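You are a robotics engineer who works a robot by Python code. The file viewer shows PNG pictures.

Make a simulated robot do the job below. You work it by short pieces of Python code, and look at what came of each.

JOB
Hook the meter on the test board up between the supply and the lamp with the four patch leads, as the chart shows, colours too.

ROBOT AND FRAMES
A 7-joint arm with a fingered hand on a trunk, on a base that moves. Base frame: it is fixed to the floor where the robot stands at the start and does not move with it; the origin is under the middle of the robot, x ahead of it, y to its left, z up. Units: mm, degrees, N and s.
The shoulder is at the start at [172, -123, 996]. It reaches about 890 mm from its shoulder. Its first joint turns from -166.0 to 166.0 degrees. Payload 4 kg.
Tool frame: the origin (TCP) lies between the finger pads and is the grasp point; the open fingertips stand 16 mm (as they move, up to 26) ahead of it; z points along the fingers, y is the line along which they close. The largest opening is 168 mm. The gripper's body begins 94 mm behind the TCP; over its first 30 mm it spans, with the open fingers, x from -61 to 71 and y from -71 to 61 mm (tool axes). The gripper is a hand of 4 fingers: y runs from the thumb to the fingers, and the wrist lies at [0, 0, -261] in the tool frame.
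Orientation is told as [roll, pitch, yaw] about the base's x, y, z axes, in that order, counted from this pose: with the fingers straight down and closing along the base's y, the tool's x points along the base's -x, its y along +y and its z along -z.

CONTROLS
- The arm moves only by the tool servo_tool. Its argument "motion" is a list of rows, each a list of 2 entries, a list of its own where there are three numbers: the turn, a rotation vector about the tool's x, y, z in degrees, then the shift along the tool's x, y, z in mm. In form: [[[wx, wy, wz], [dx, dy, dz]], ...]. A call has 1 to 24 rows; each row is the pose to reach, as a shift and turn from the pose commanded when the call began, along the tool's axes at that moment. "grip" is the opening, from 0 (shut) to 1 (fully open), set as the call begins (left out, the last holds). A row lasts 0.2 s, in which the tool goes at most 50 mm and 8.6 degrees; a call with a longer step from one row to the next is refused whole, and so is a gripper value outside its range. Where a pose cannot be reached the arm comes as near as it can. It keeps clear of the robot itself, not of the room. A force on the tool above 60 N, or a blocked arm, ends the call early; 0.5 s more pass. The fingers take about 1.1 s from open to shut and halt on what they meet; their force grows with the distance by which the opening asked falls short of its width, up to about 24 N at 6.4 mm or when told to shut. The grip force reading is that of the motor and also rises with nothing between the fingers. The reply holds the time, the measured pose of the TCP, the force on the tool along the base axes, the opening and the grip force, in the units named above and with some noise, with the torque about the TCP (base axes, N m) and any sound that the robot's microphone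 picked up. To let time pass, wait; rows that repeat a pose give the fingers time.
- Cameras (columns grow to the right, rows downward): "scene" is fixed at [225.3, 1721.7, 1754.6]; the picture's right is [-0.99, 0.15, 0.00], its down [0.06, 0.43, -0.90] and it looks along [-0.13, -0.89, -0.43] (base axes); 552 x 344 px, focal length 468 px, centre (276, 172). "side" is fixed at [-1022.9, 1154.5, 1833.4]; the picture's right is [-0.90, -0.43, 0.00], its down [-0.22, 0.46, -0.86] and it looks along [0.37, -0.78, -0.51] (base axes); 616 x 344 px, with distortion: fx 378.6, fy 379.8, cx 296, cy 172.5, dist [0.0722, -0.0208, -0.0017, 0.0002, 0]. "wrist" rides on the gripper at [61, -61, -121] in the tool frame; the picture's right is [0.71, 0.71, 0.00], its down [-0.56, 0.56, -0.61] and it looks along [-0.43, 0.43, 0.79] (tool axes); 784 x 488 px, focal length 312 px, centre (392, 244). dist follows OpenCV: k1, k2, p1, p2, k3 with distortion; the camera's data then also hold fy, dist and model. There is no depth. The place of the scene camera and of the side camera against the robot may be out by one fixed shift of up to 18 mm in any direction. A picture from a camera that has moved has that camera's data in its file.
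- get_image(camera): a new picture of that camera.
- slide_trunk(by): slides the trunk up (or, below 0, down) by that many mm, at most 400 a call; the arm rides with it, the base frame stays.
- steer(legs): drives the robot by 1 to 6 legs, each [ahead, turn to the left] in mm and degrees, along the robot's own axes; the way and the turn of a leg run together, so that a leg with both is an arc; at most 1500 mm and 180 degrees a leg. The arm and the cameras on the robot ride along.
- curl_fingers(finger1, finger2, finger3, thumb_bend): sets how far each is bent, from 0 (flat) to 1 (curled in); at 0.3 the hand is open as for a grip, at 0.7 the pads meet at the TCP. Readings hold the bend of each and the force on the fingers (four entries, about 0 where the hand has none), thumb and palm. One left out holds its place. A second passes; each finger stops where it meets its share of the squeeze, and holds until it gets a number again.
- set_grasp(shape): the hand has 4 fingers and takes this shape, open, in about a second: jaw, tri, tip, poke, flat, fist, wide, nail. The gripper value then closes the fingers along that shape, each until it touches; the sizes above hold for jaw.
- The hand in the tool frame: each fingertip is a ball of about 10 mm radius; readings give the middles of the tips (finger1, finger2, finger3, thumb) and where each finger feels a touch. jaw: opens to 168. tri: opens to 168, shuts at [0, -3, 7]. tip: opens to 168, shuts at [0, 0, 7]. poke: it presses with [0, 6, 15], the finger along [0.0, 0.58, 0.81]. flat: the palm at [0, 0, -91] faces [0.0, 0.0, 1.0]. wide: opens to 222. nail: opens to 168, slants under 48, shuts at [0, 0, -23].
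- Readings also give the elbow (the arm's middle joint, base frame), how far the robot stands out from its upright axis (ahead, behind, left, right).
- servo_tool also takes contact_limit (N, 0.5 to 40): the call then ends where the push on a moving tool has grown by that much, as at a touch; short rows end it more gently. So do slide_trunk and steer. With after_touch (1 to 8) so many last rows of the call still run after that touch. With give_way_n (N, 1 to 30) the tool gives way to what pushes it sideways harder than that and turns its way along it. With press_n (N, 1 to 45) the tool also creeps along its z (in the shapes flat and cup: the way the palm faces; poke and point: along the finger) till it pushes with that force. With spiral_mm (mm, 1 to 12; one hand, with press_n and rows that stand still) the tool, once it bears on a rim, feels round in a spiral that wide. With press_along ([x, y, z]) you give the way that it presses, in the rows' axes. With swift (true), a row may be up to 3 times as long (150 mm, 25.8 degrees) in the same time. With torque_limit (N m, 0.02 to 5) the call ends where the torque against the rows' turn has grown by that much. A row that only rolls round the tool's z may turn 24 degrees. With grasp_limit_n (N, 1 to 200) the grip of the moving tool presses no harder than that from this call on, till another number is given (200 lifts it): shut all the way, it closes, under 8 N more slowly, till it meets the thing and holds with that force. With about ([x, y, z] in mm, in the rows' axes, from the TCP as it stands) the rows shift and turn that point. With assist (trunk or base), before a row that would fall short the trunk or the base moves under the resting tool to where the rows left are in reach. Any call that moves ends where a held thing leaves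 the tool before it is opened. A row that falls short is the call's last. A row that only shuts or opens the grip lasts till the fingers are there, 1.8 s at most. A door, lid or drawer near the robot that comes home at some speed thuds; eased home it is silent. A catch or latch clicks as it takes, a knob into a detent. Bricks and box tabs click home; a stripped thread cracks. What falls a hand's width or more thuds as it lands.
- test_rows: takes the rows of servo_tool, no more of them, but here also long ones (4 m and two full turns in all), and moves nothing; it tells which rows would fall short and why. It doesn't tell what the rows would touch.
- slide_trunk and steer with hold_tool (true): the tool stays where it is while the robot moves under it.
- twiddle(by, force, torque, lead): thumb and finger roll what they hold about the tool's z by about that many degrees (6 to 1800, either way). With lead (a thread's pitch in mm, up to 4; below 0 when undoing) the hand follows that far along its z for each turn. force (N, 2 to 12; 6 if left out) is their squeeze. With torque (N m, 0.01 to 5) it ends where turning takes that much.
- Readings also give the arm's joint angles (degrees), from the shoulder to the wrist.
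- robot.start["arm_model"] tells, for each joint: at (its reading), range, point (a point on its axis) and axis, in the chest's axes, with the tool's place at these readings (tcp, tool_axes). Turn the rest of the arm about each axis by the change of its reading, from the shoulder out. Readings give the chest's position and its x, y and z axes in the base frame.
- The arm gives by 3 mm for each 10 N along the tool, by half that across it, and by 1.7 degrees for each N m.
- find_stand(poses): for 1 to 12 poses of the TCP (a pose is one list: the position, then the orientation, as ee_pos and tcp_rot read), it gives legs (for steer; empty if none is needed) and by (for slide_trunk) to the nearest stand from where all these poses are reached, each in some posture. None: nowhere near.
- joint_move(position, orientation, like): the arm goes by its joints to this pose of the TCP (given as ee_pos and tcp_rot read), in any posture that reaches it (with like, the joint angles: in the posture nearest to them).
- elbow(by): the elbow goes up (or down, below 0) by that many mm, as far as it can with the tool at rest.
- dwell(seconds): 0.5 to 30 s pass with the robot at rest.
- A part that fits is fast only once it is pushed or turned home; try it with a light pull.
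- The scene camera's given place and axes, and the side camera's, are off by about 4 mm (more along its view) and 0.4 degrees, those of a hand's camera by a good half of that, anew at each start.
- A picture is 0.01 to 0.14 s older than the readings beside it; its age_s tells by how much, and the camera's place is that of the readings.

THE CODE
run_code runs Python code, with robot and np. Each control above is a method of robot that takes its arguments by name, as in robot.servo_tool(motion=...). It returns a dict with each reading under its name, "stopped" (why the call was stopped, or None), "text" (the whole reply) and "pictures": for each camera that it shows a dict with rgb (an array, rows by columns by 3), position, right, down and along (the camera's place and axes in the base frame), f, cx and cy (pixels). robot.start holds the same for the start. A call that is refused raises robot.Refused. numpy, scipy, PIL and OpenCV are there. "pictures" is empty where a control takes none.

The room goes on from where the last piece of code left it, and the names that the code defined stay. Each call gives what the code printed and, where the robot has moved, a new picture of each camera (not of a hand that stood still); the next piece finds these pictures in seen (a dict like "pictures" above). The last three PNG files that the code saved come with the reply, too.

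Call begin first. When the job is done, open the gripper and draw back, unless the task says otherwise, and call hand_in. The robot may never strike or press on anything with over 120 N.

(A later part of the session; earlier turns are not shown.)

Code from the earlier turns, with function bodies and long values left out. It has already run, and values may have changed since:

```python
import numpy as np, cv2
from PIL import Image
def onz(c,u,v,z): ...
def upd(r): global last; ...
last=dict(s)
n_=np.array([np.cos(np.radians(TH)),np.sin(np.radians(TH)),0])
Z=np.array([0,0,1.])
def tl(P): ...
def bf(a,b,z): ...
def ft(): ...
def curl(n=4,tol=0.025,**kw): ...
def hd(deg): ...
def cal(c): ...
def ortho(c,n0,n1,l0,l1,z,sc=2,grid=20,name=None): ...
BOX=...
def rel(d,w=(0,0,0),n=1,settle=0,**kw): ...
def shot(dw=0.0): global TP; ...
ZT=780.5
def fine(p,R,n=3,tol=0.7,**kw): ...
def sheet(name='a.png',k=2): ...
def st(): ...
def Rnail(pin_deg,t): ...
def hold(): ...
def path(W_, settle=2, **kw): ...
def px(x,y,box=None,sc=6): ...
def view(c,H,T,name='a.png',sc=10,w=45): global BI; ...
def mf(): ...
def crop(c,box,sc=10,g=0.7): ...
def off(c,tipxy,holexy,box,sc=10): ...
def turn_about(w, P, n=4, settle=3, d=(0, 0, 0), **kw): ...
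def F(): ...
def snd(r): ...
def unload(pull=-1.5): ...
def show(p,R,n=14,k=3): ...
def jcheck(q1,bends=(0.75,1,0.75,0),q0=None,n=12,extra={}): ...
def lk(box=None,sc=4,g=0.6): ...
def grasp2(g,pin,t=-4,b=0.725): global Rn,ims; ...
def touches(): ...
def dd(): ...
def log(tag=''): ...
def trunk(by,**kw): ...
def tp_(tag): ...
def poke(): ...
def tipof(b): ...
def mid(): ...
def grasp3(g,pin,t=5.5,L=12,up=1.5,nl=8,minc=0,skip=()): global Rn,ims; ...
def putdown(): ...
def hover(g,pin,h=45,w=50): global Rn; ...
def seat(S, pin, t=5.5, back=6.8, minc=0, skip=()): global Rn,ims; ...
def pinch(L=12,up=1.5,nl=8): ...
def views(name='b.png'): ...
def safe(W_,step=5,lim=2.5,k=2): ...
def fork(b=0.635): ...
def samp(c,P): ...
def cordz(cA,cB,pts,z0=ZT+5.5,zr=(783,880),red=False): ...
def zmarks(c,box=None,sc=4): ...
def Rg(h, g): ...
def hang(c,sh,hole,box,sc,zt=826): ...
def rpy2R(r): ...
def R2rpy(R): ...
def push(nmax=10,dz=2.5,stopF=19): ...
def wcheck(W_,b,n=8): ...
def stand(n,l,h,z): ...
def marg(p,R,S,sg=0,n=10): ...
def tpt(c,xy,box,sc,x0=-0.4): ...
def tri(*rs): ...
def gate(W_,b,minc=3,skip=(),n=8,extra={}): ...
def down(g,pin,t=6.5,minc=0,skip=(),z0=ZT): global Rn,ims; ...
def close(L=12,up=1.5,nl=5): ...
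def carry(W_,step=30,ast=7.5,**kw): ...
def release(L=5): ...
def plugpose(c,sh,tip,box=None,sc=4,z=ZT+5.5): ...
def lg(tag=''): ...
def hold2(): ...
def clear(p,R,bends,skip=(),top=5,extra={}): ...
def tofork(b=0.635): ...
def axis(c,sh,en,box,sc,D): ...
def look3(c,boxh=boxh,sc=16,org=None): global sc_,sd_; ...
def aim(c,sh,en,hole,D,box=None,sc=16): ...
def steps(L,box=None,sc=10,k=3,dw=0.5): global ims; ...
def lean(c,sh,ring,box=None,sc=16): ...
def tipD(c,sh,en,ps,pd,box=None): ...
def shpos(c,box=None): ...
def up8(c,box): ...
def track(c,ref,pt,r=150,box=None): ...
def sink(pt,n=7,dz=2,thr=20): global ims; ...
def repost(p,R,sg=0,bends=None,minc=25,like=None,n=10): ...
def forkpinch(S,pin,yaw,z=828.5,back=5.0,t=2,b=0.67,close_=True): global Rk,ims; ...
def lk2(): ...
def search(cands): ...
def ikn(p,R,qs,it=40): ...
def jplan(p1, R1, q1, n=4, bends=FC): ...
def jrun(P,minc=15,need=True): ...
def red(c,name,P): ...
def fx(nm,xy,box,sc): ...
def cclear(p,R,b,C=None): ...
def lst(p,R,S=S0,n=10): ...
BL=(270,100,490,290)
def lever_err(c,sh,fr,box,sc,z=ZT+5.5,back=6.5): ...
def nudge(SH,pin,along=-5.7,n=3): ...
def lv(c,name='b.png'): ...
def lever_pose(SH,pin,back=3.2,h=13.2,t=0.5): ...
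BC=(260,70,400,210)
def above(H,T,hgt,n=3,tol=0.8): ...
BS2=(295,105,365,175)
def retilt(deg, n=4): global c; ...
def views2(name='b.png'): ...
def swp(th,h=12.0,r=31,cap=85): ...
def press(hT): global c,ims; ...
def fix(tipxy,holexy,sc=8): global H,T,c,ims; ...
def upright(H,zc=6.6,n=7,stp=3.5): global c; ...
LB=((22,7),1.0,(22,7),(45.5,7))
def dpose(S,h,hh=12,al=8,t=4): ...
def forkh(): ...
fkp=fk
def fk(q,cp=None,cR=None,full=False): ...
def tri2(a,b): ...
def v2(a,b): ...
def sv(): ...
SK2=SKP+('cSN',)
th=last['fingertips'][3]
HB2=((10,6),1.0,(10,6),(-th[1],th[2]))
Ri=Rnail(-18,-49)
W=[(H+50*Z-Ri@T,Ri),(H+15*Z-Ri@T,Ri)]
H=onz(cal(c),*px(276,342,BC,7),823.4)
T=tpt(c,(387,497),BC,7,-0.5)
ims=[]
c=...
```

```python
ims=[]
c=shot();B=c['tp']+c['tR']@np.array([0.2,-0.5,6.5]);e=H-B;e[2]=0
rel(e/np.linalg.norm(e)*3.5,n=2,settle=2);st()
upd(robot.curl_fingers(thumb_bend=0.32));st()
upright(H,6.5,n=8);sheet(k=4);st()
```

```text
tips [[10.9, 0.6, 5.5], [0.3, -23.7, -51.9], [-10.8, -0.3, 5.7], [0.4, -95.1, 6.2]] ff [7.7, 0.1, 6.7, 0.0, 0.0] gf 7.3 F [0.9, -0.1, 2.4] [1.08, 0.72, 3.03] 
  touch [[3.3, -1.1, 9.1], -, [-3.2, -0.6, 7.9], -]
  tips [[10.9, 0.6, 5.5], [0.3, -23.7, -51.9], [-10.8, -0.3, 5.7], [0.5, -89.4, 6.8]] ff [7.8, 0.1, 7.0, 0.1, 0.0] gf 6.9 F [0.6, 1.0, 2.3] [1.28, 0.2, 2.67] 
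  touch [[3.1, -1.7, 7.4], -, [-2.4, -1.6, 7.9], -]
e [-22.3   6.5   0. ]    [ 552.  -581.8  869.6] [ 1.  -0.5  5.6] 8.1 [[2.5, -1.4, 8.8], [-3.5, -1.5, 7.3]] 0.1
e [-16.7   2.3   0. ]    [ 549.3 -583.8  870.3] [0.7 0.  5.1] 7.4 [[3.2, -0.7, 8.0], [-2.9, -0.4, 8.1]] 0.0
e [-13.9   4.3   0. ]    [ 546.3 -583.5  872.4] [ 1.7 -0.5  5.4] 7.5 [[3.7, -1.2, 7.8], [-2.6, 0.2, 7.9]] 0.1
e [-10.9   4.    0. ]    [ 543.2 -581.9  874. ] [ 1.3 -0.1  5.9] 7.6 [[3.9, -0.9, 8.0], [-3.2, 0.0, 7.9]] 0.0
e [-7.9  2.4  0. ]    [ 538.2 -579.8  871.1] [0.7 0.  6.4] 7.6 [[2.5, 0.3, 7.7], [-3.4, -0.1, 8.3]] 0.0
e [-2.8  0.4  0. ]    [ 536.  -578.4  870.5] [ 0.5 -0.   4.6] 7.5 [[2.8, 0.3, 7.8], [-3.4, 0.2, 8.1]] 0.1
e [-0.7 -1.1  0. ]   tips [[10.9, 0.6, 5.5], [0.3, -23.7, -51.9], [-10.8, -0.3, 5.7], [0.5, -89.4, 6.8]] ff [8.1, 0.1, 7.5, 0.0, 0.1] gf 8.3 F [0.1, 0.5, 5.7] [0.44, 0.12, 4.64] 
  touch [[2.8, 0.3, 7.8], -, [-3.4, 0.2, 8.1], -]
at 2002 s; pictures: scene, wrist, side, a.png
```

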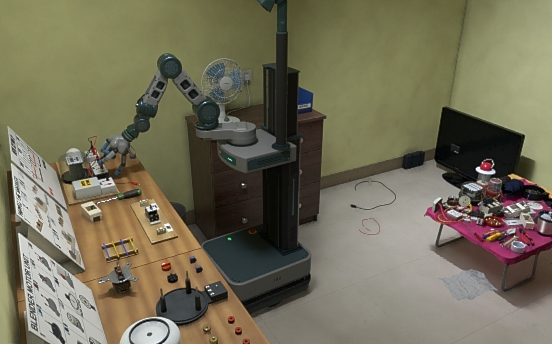

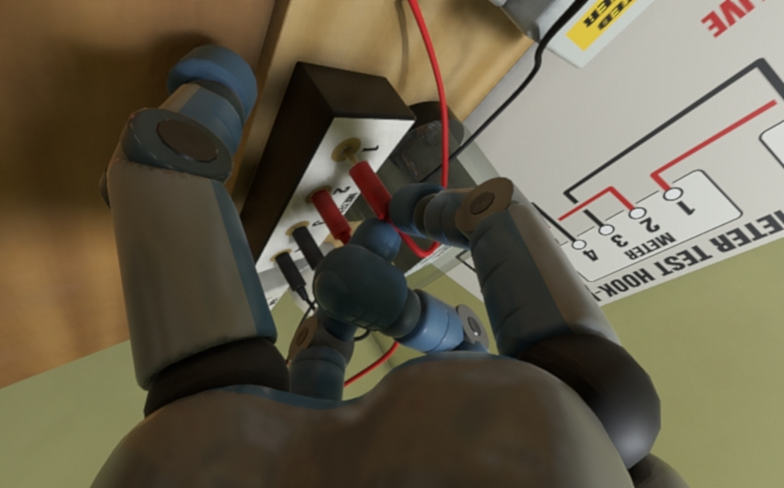

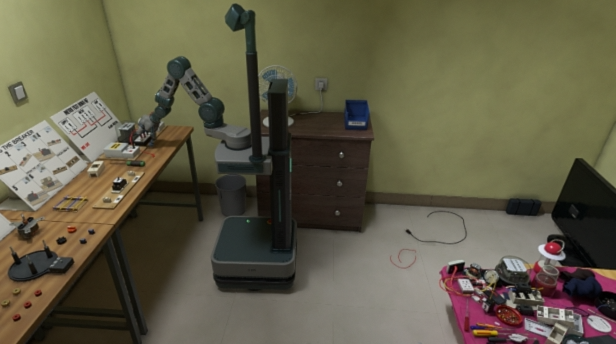

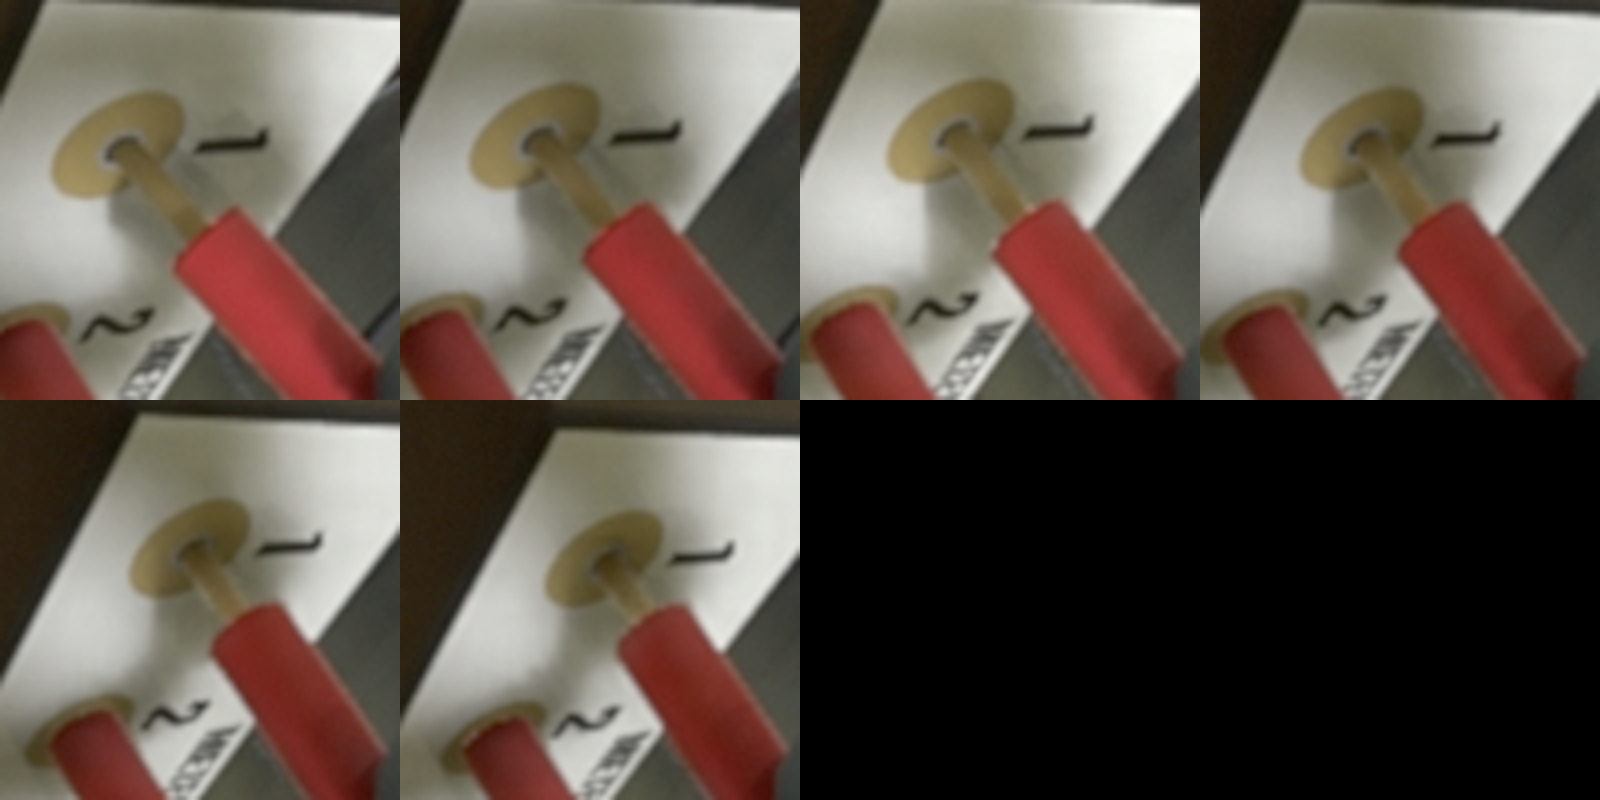

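```python
push(1)
upd(robot.curl_fingers(thumb_bend=0.385));st()
c=shot();th=last['fingertips'][3];print(clear(c['tp']-10*Z,c['tR'],((10,6),1.0,(10,6),(-th[1],th[2])),skip=SK2,top=3))
c=push(10);st();Image.fromarray(crop(c,(280,100,420,260),6)).save('a.png')
```

```text
[ 535.9 -579.2  869. ] [0.4 0.5 3.5] [] 7.0 [[3.9, -0.4, 7.9], [-2.7, -0.1, 7.8]]
  tips [[10.9, 0.6, 5.5], [0.3, -23.7, -51.9], [-10.8, -0.3, 5.7], [0.2, -77.4, 7.0]] ff [8.1, 0.1, 7.1, 0.1, 0.0] gf 7.4 F [0.0, 0.4, 3.0] [0.02, 0.49, 3.84] 
  touch [[2.8, 0.5, 8.2], -, [-3.5, 0.7, 7.9], -]
[(5.4, 'pM2', 'f3dist0.2'), (9.4, 'board', 'f4tip'), (10.3, 'table', 'f4tip')]
[ 534.8 -579.2  867.6] [0.1 0.4 5. ] [] 7.4 [[3.6, -0.1, 7.7], [-3.1, 0.4, 8.2]]
[ 535.5 -580.   867.4] [-0.1  1.   7.9] [] 7.9 [[3.2, 0.2, 8.6], [-2.6, -1.0, 7.9]]
[ 535.4 -580.5  866. ] [-1.   1.9 10.4] [] 8.6 [[4.0, -1.2, 8.8], [-3.1, 0.1, 7.0]]
[ 536.4 -578.   864.3] [-1.2  1.3 13.6] [] 10.8 [[3.7, -1.2, 7.9], [-3.7, -1.3, 8.2]]
[ 536.2 -578.1  859.8] [-0.4  1.2 10.1] ['heard: snap'] 9.4 [[3.7, -0.7, 7.7], [-3.7, -1.1, 8.3]]
[ 534.4 -579.1  859.3] [-1.9  0.9 13.8] [] 11.5 [[3.9, -0.8, 7.7], [-3.8, -1.4, 7.6]]
[ 535.  -578.1  858.1] [ 0.1  1.  15.8] [] 12.0 [[3.5, -0.9, 7.9], [-4.8, -1.1, 7.7]]
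[ 534.5 -577.9  857.9] [-1.1 -0.2 21.4] [] 15.6 [[4.2, -2.3, 7.6], [-4.8, -1.2, 7.9]]
  tips [[9.6, 0.0, 6.8], [0.3, -23.7, -51.9], [-10.8, -0.3, 5.7], [0.2, -77.4, 7.0]] ff [15.8, 0.0, 15.6, 0.0, 0.0] gf 15.6 F [0.1, 0.1, 20.9] [-0.94, -0.55, 21.36] 
  touch [[4.2, -2.3, 7.6], -, [-4.8, -1.2, 7.9], -]
at 2015 s; pictures: scene, wrist, side, a.png
```

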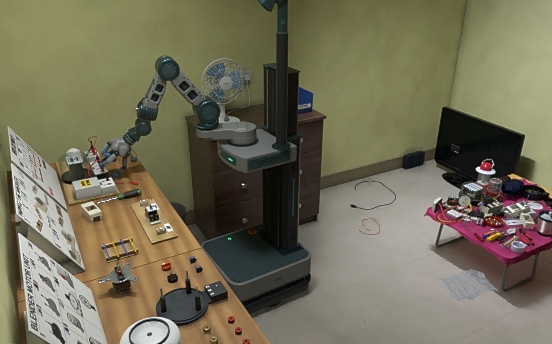

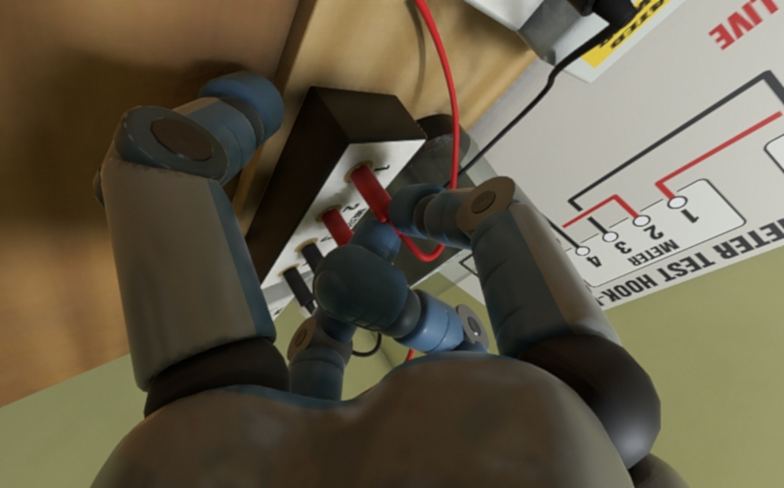

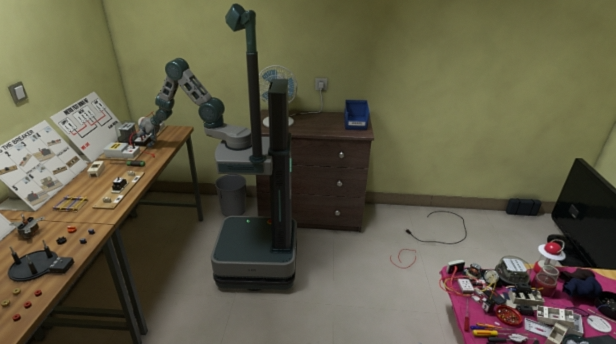

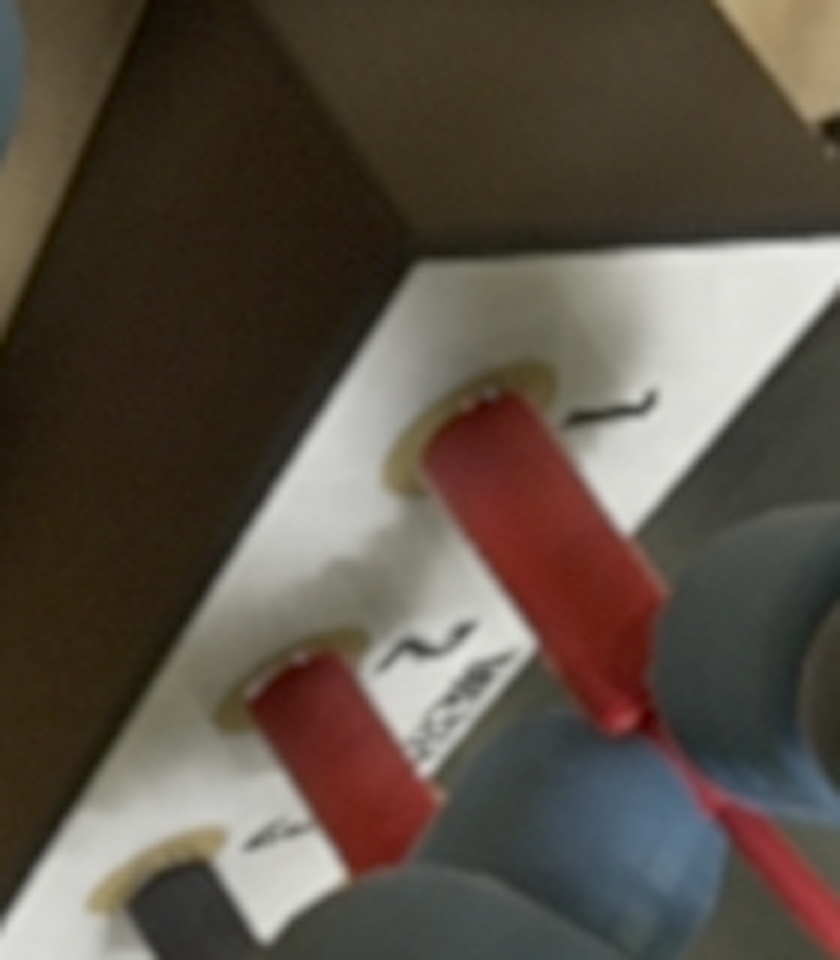

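```python
unload(pull=-1.0)
upd(robot.curl_fingers(finger1=0.68,finger3=0.68));curl(finger1=0.655,finger3=0.655);st()
c=shot();p0,R0_=c['tp'],c['tR'];ims=[]
for d,z in ((15,3),(40,10)):
    c=path([(p0-d*hd(-18)+z*Z,Ri)],step=6);st();ims.append(crop(c,(250,110,450,330),5))
sheet(k=2);views()
```

```text
up [ 529.7 -575.   863. ] [-0.2  0.1 13.9] [] 13.0
  up [ 529.6 -575.9  862.9] [ 0.9 -0.5  6. ] [] 9.7
  up [ 528.6 -576.1  863.8] [1.6 0.  2.7] [] 7.3
  up [ 529.3 -576.1  864.9] [ 0.8  0.2 -1.1] [] 6.7
fingers gap 64.3 bend [0.65, 1.0, 0.65, 0.38] tips [[19.7, 0.0, 5.8], [0.3, -23.7, -51.9], [-20.0, 0.1, 5.8], [0.2, -77.4, 7.0]] gf 0.1 [0.0, 0.0, 0.0, 0.0, 0.0, 0.0]
  tips [[19.7, 0.0, 5.8], [0.3, -23.7, -51.9], [-20.0, 0.1, 5.8], [0.2, -77.4, 7.0]] ff [0.0, 0.0, 0.0, 0.0, 0.0] gf 0.1 F [-0.6, -0.6, 1.1] [-0.27, -0.03, -0.21] 
  touch 
at [ 513.2  -570.98  868.82] err [-1.8   0.36  0.28] 0.3 q [ 25. -15.  26. 134.  10. -28.  12.] hold 0.0 chest 1077.8
  tips [[19.7, 0.0, 5.8], [0.3, -23.7, -51.9], [-20.0, 0.1, 5.8], [0.2, -77.4, 7.0]] ff [0.0, 0.1, 0.0, 0.1, 0.0] gf 0.1 F [-1.2, 0.3, 0.3] [-0.27, -0.06, 0.4] 
  touch 
at [ 491.17 -564.07  872.93] err [-0.06 -0.45 -2.61] 0.2 q [ 24. -16.  22. 140.  10. -30.  13.] hold 0.0 chest 1077.8
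  tips [[19.7, 0.0, 5.8], [0.3, -23.7, -51.9], [-20.0, 0.1, 5.8], [0.2, -77.4, 7.0]] ff [0.0, 0.0, 0.0, 0.0, 0.0] gf 0.1 F [0.3, -0.5, 0.1] [-0.31, -0.38, 0.24] 
  touch
at 2025 s; pictures: scene, wrist, side, a.png, b.png
```

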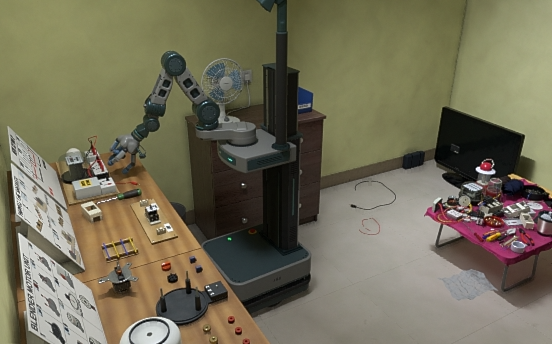

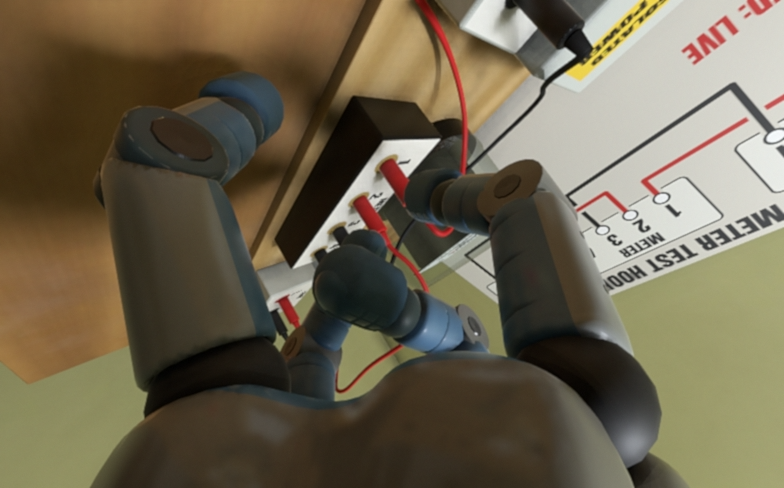

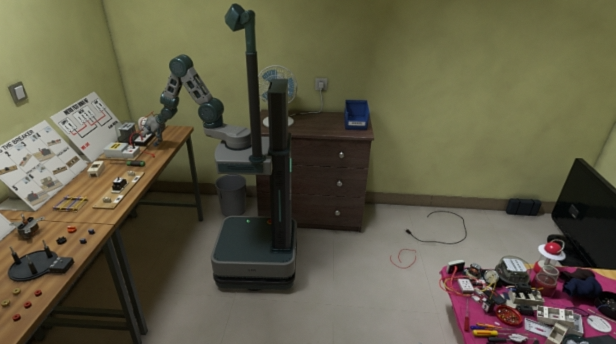

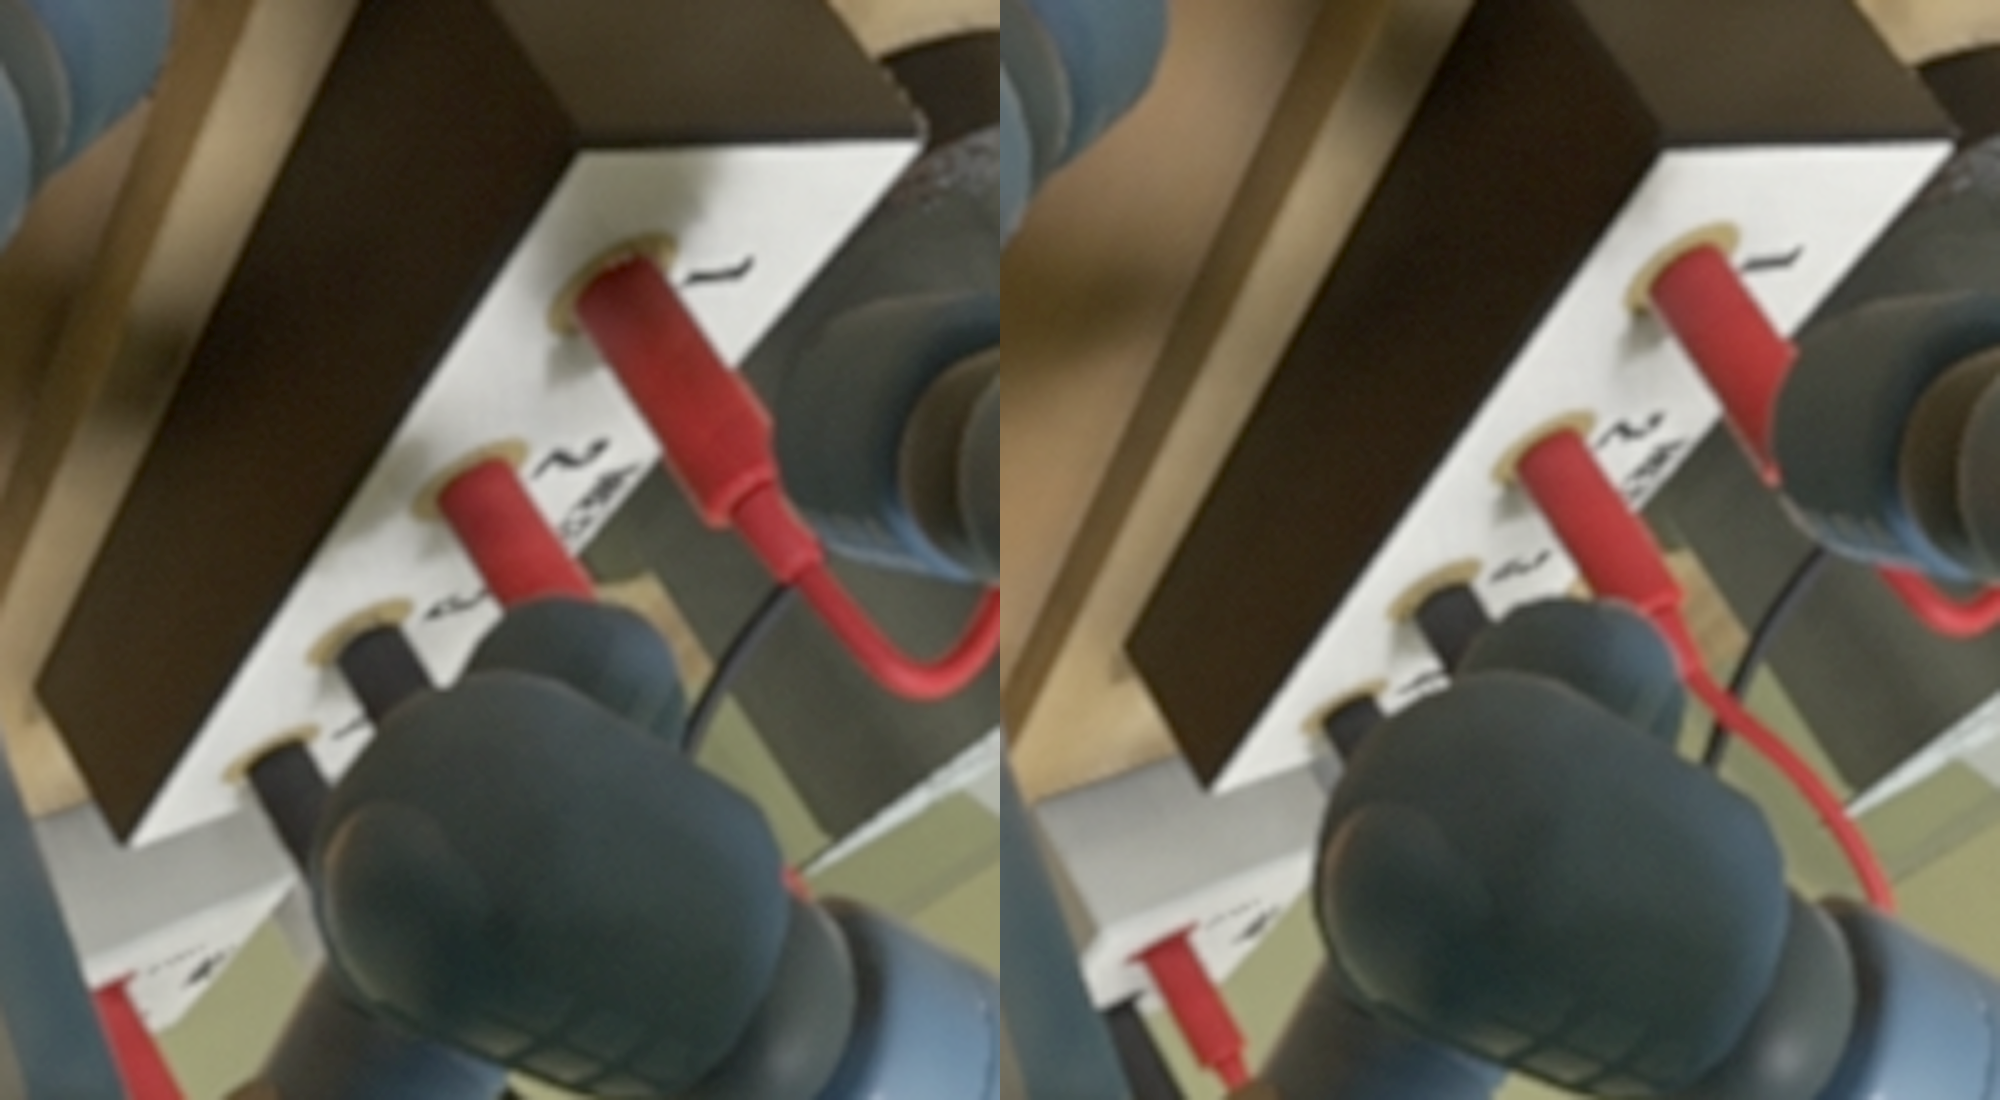

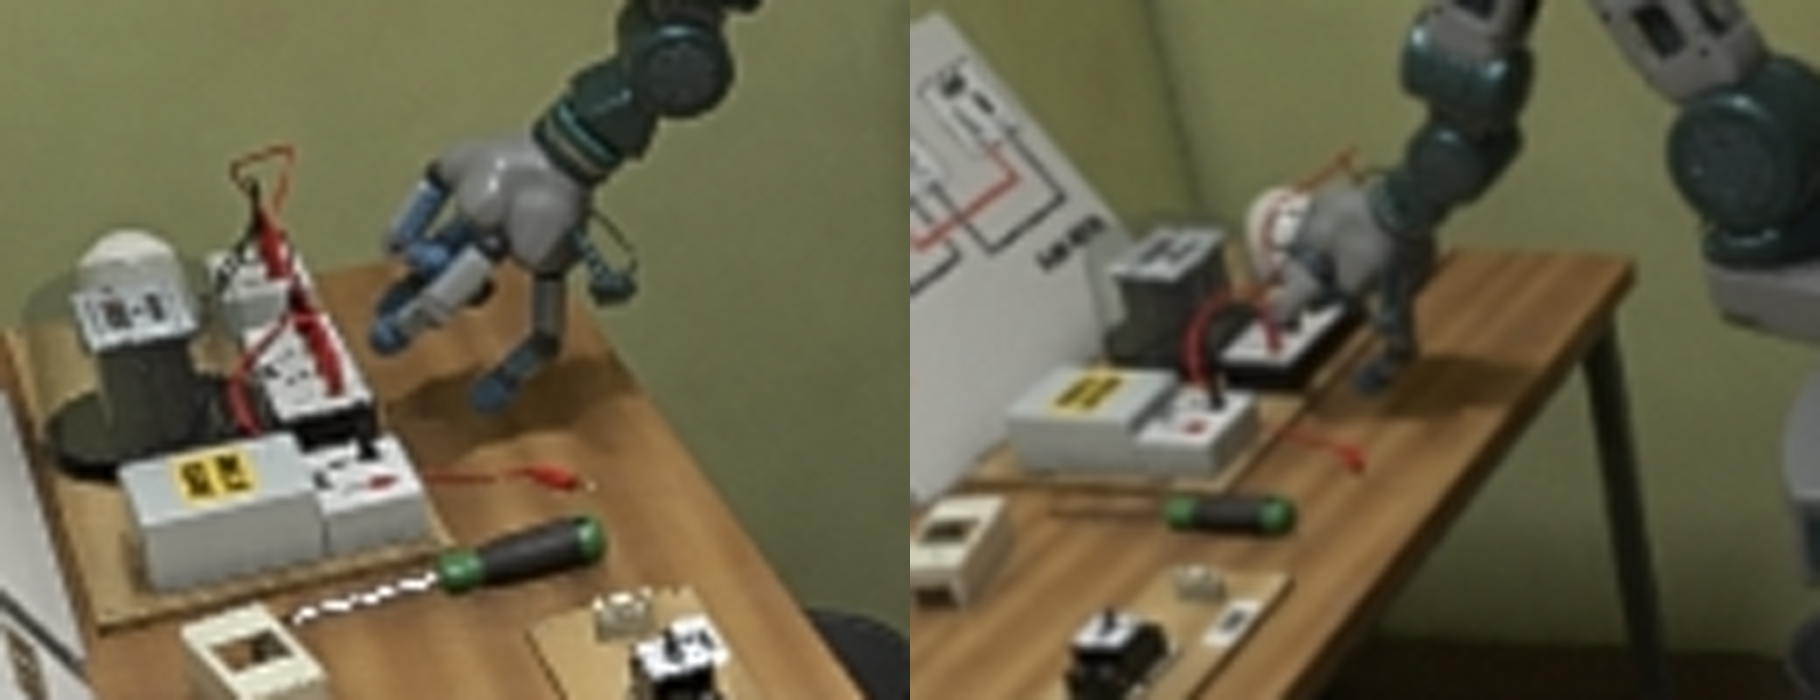

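```python
BOX['pM1']=(528,542,-586,-572,823,868)
OB=((20,6),1.0,(20,6),(77,7))
W=[fkp(475,-555,920,-22,-38),fkp(450,-510,930,-35,-15),fkp(425,-455,885,-45,0)]
gate(W,OB,8)
c=path(W,step=12);curl(thumb_bend=0.53,finger1=0.64,finger3=0.64);curl(thumb_bend=0.53)
c=shot();ortho(c,330,600,-620,-320,ZT+5.5,sc=3.5,name='a.png');views()
```

```text
(25.8, 'cSN', 'f1tip') (47.8, 'cSN', 'f1tip') (68.9, 'cSN', 'f1dist0.2') every row is in reach
at [ 426.5  -456.19  892.93] err [ 1.5  -1.19  1.43] 0.7 q [ 12.  -7.  20. 110.   1.  50.  41.] hold 0.0 chest 1077.1
fingers gap 35.6 bend [0.64, 1.0, 0.64, 0.53] tips [[21.9, 0.0, 6.0], [0.3, -23.7, -51.9], [-22.0, 0.4, 5.6], [0.3, -45.5, 7.1]] gf 0.1 [0.0, 0.1, 0.0, 0.0, 0.0, 0.0]
fingers gap 35.6 bend [0.64, 1.0, 0.64, 0.53] tips [[21.9, 0.0, 6.0], [0.3, -23.7, -51.9], [-22.0, 0.4, 5.6], [0.3, -45.5, 7.1]] gf 0.1 [0.1, 0.1, 0.1, 0.0, 0.0, 0.0]
at 2031 s; pictures: scene, wrist, side, a.png, b.png
```

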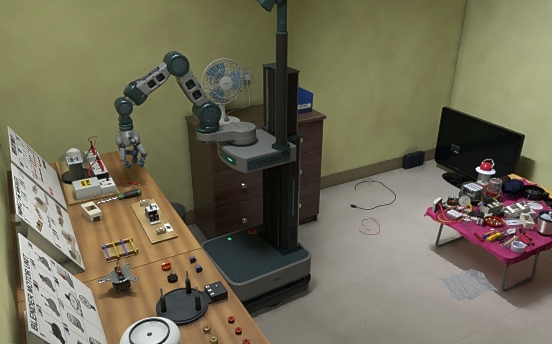

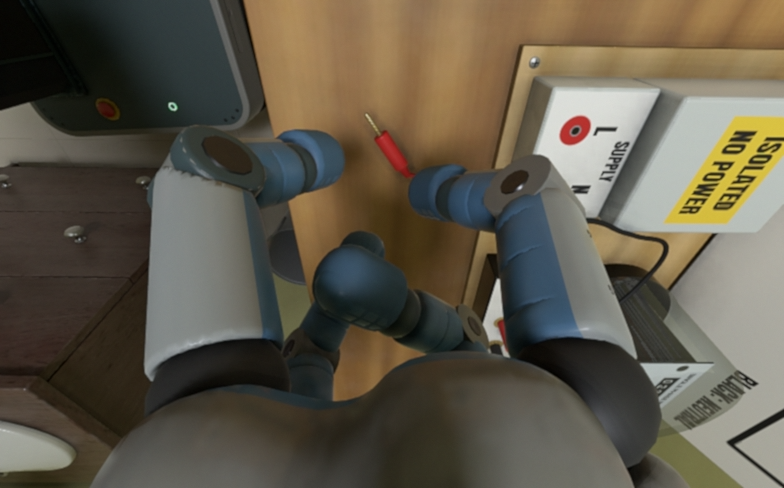

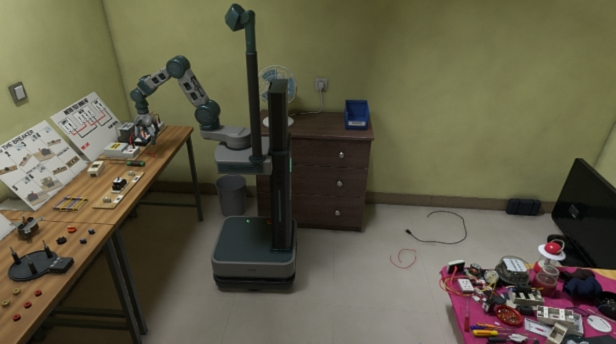

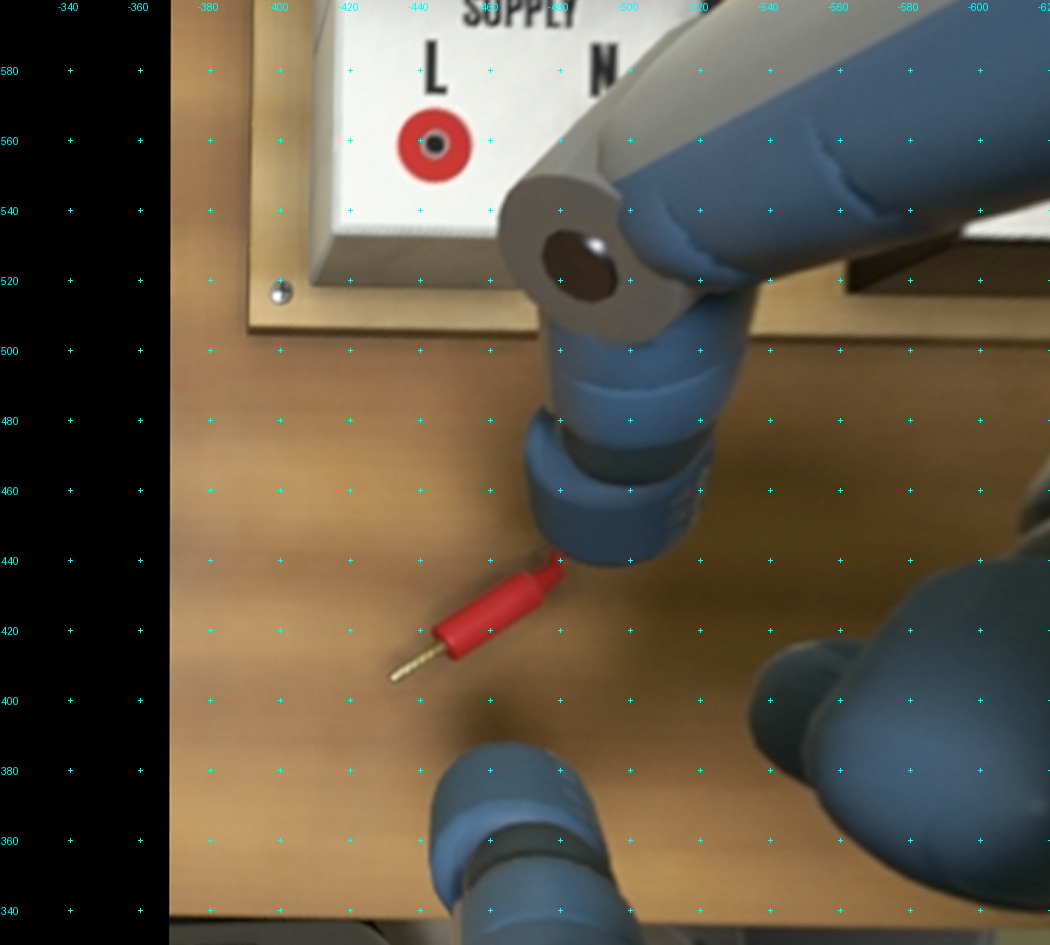

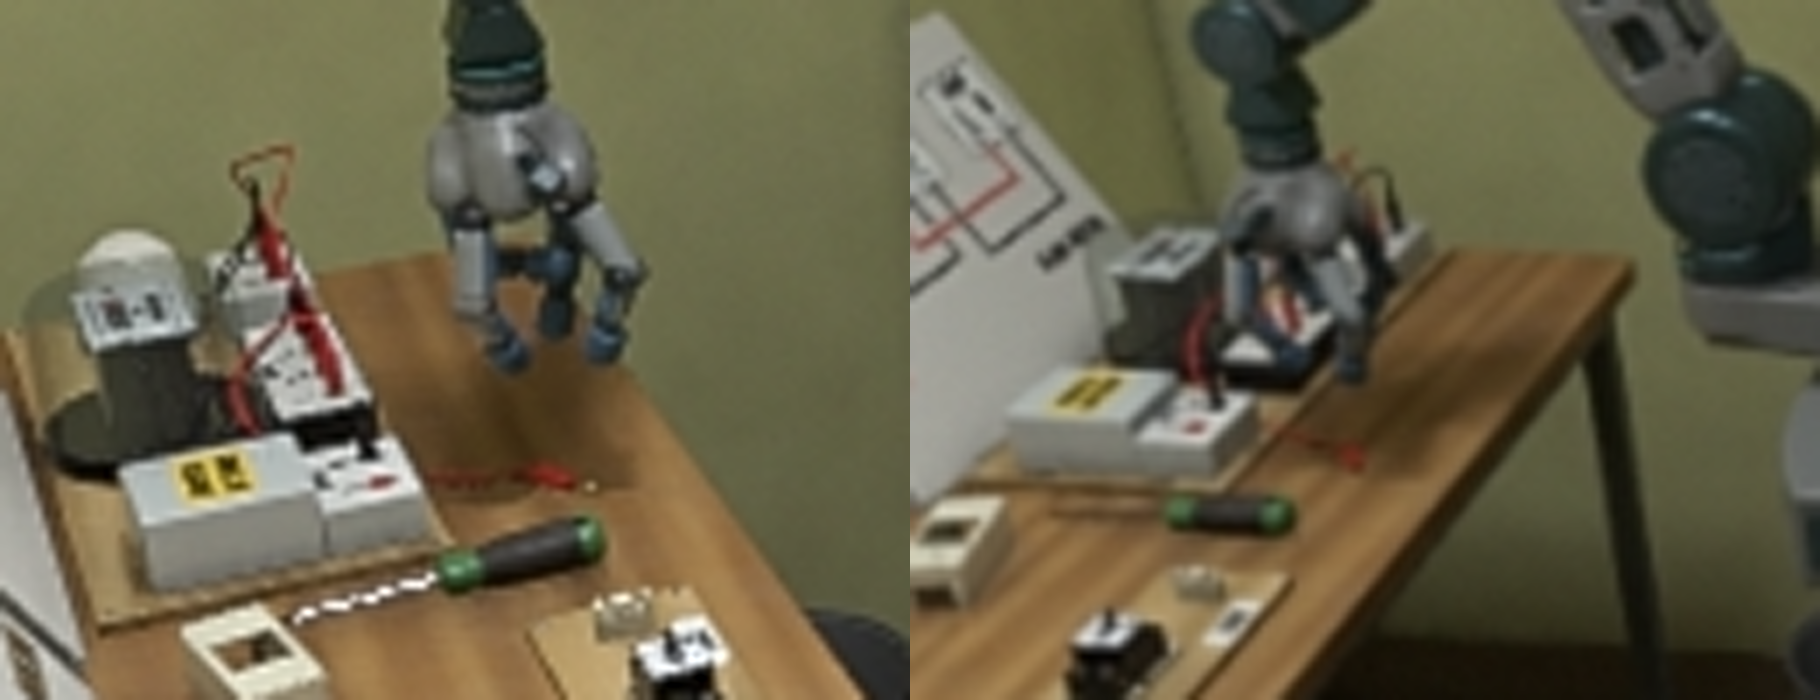

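```python
SH=bf(432.3,-472.5,ZT+5.5);pin=122
pl,Rl=lever_pose(SH,pin,back=3.5,t=1.3);print(clear(pl,Rl,LB,skip=('table',)))
W=[(pl+30*Z+15*n_,Rl)];gate(W,LB,5);c=path(W,step=12)
Image.fromarray(crop(c,BL,5)).save('a.png');ortho(c,390,540,-560,-410,ZT+4,sc=6,name='b.png');
```

```text
[(25.7, 'supT', 'f1dist1.0'), (34.2, 'board', 'f1dist0.4'), (35.9, 'pSN', 'f1prox'), (38.2, 'cSN', 'palm'), (53.7, 'sdr', 'f4dist0.6')]
(22.2, 'pSN', 'f1dist1.0') every row is in reach
at [ 449.46 -473.9   829.63] err [ 0.23  1.69 -0.36] 0.4 q [ 12.  -2.  33. 104.  -2.  44.  52.] hold 0.0 chest 1077.1
at 2032 s; pictures: scene, wrist, side, a.png, b.png
```

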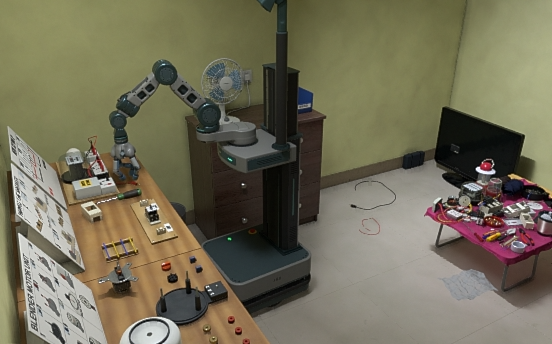

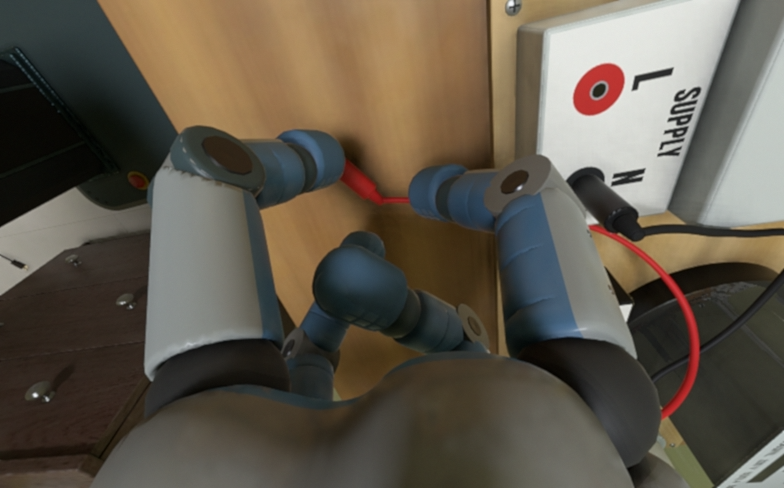

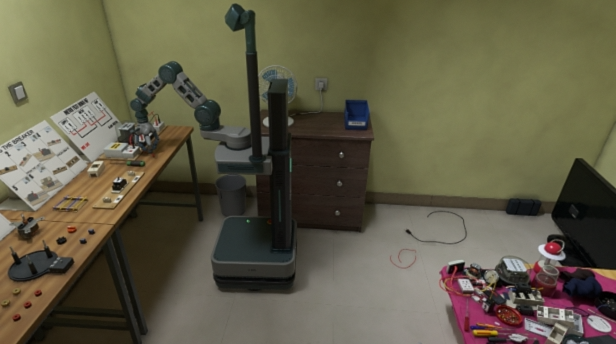

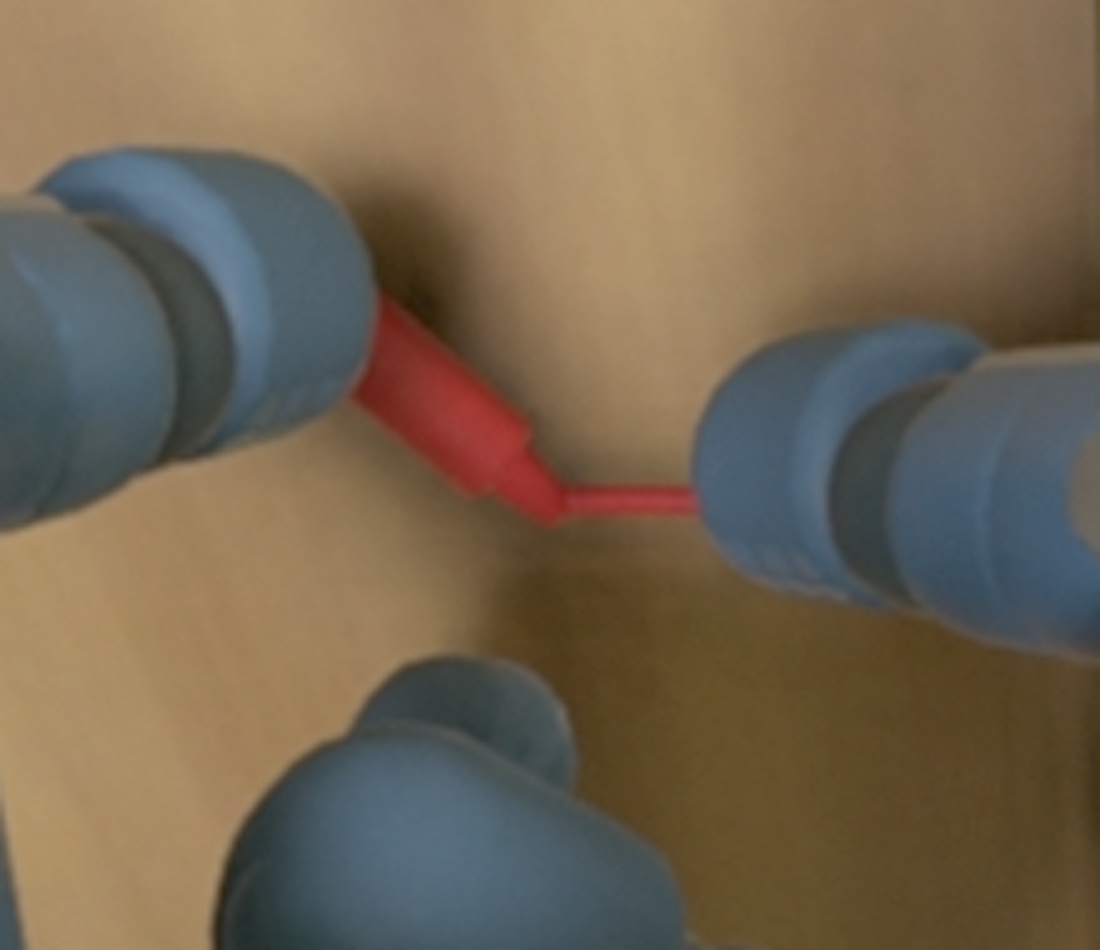

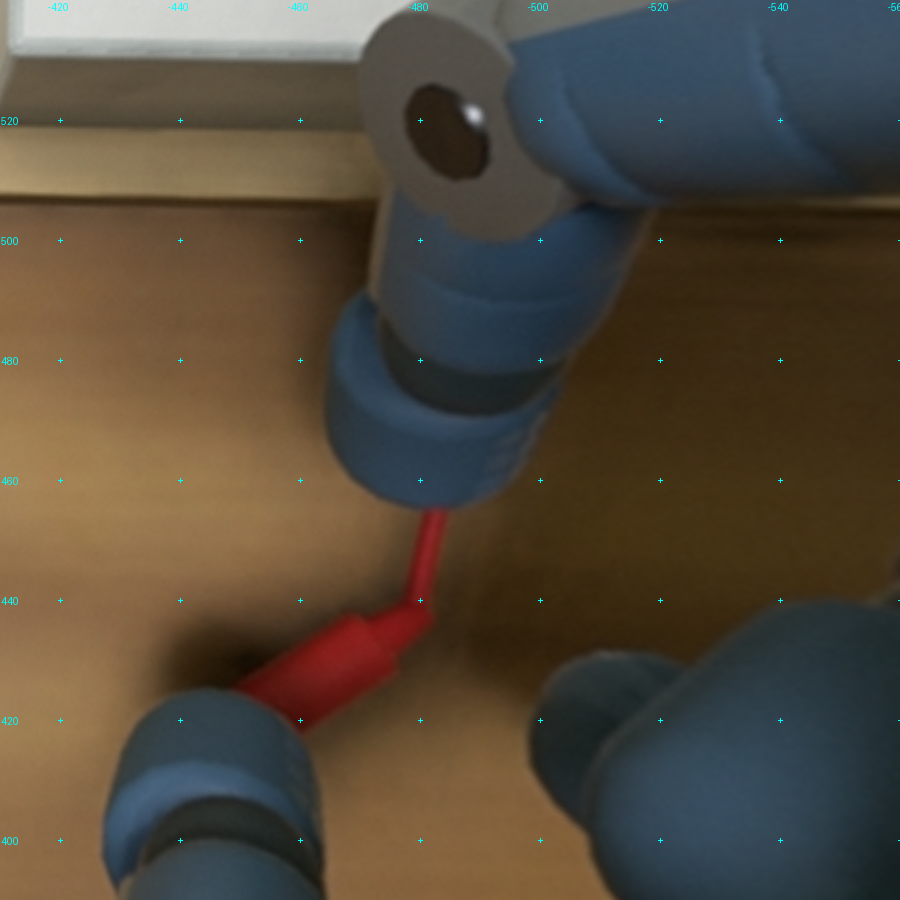

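```python
SH=bf(432,-472.3,ZT+5.5);pl,Rl=lever_pose(SH,122,back=3.5,t=1.3)
c=path([(pl+15*Z,Rl)],step=8);c=fine(pl+10*Z,Rl)
Image.fromarray(crop(c,BL,5)).save('a.png')
```

```text
at [ 433.46 -473.2   813.84] err [-0.47  2.19 -1.16] 0.4 q [ 13.  -2.  33. 109.  -2.  39.  51.] hold 0.0 chest 1077.1
at [ 433.41 -473.34  810.29] err [-0.52  2.05  0.29] F [0.0, 0.3, -0.4] q [ 12.  -2.  34. 109.  -1.  38.  51.]
at 2036 s; pictures: scene, wrist, side, a.png
```

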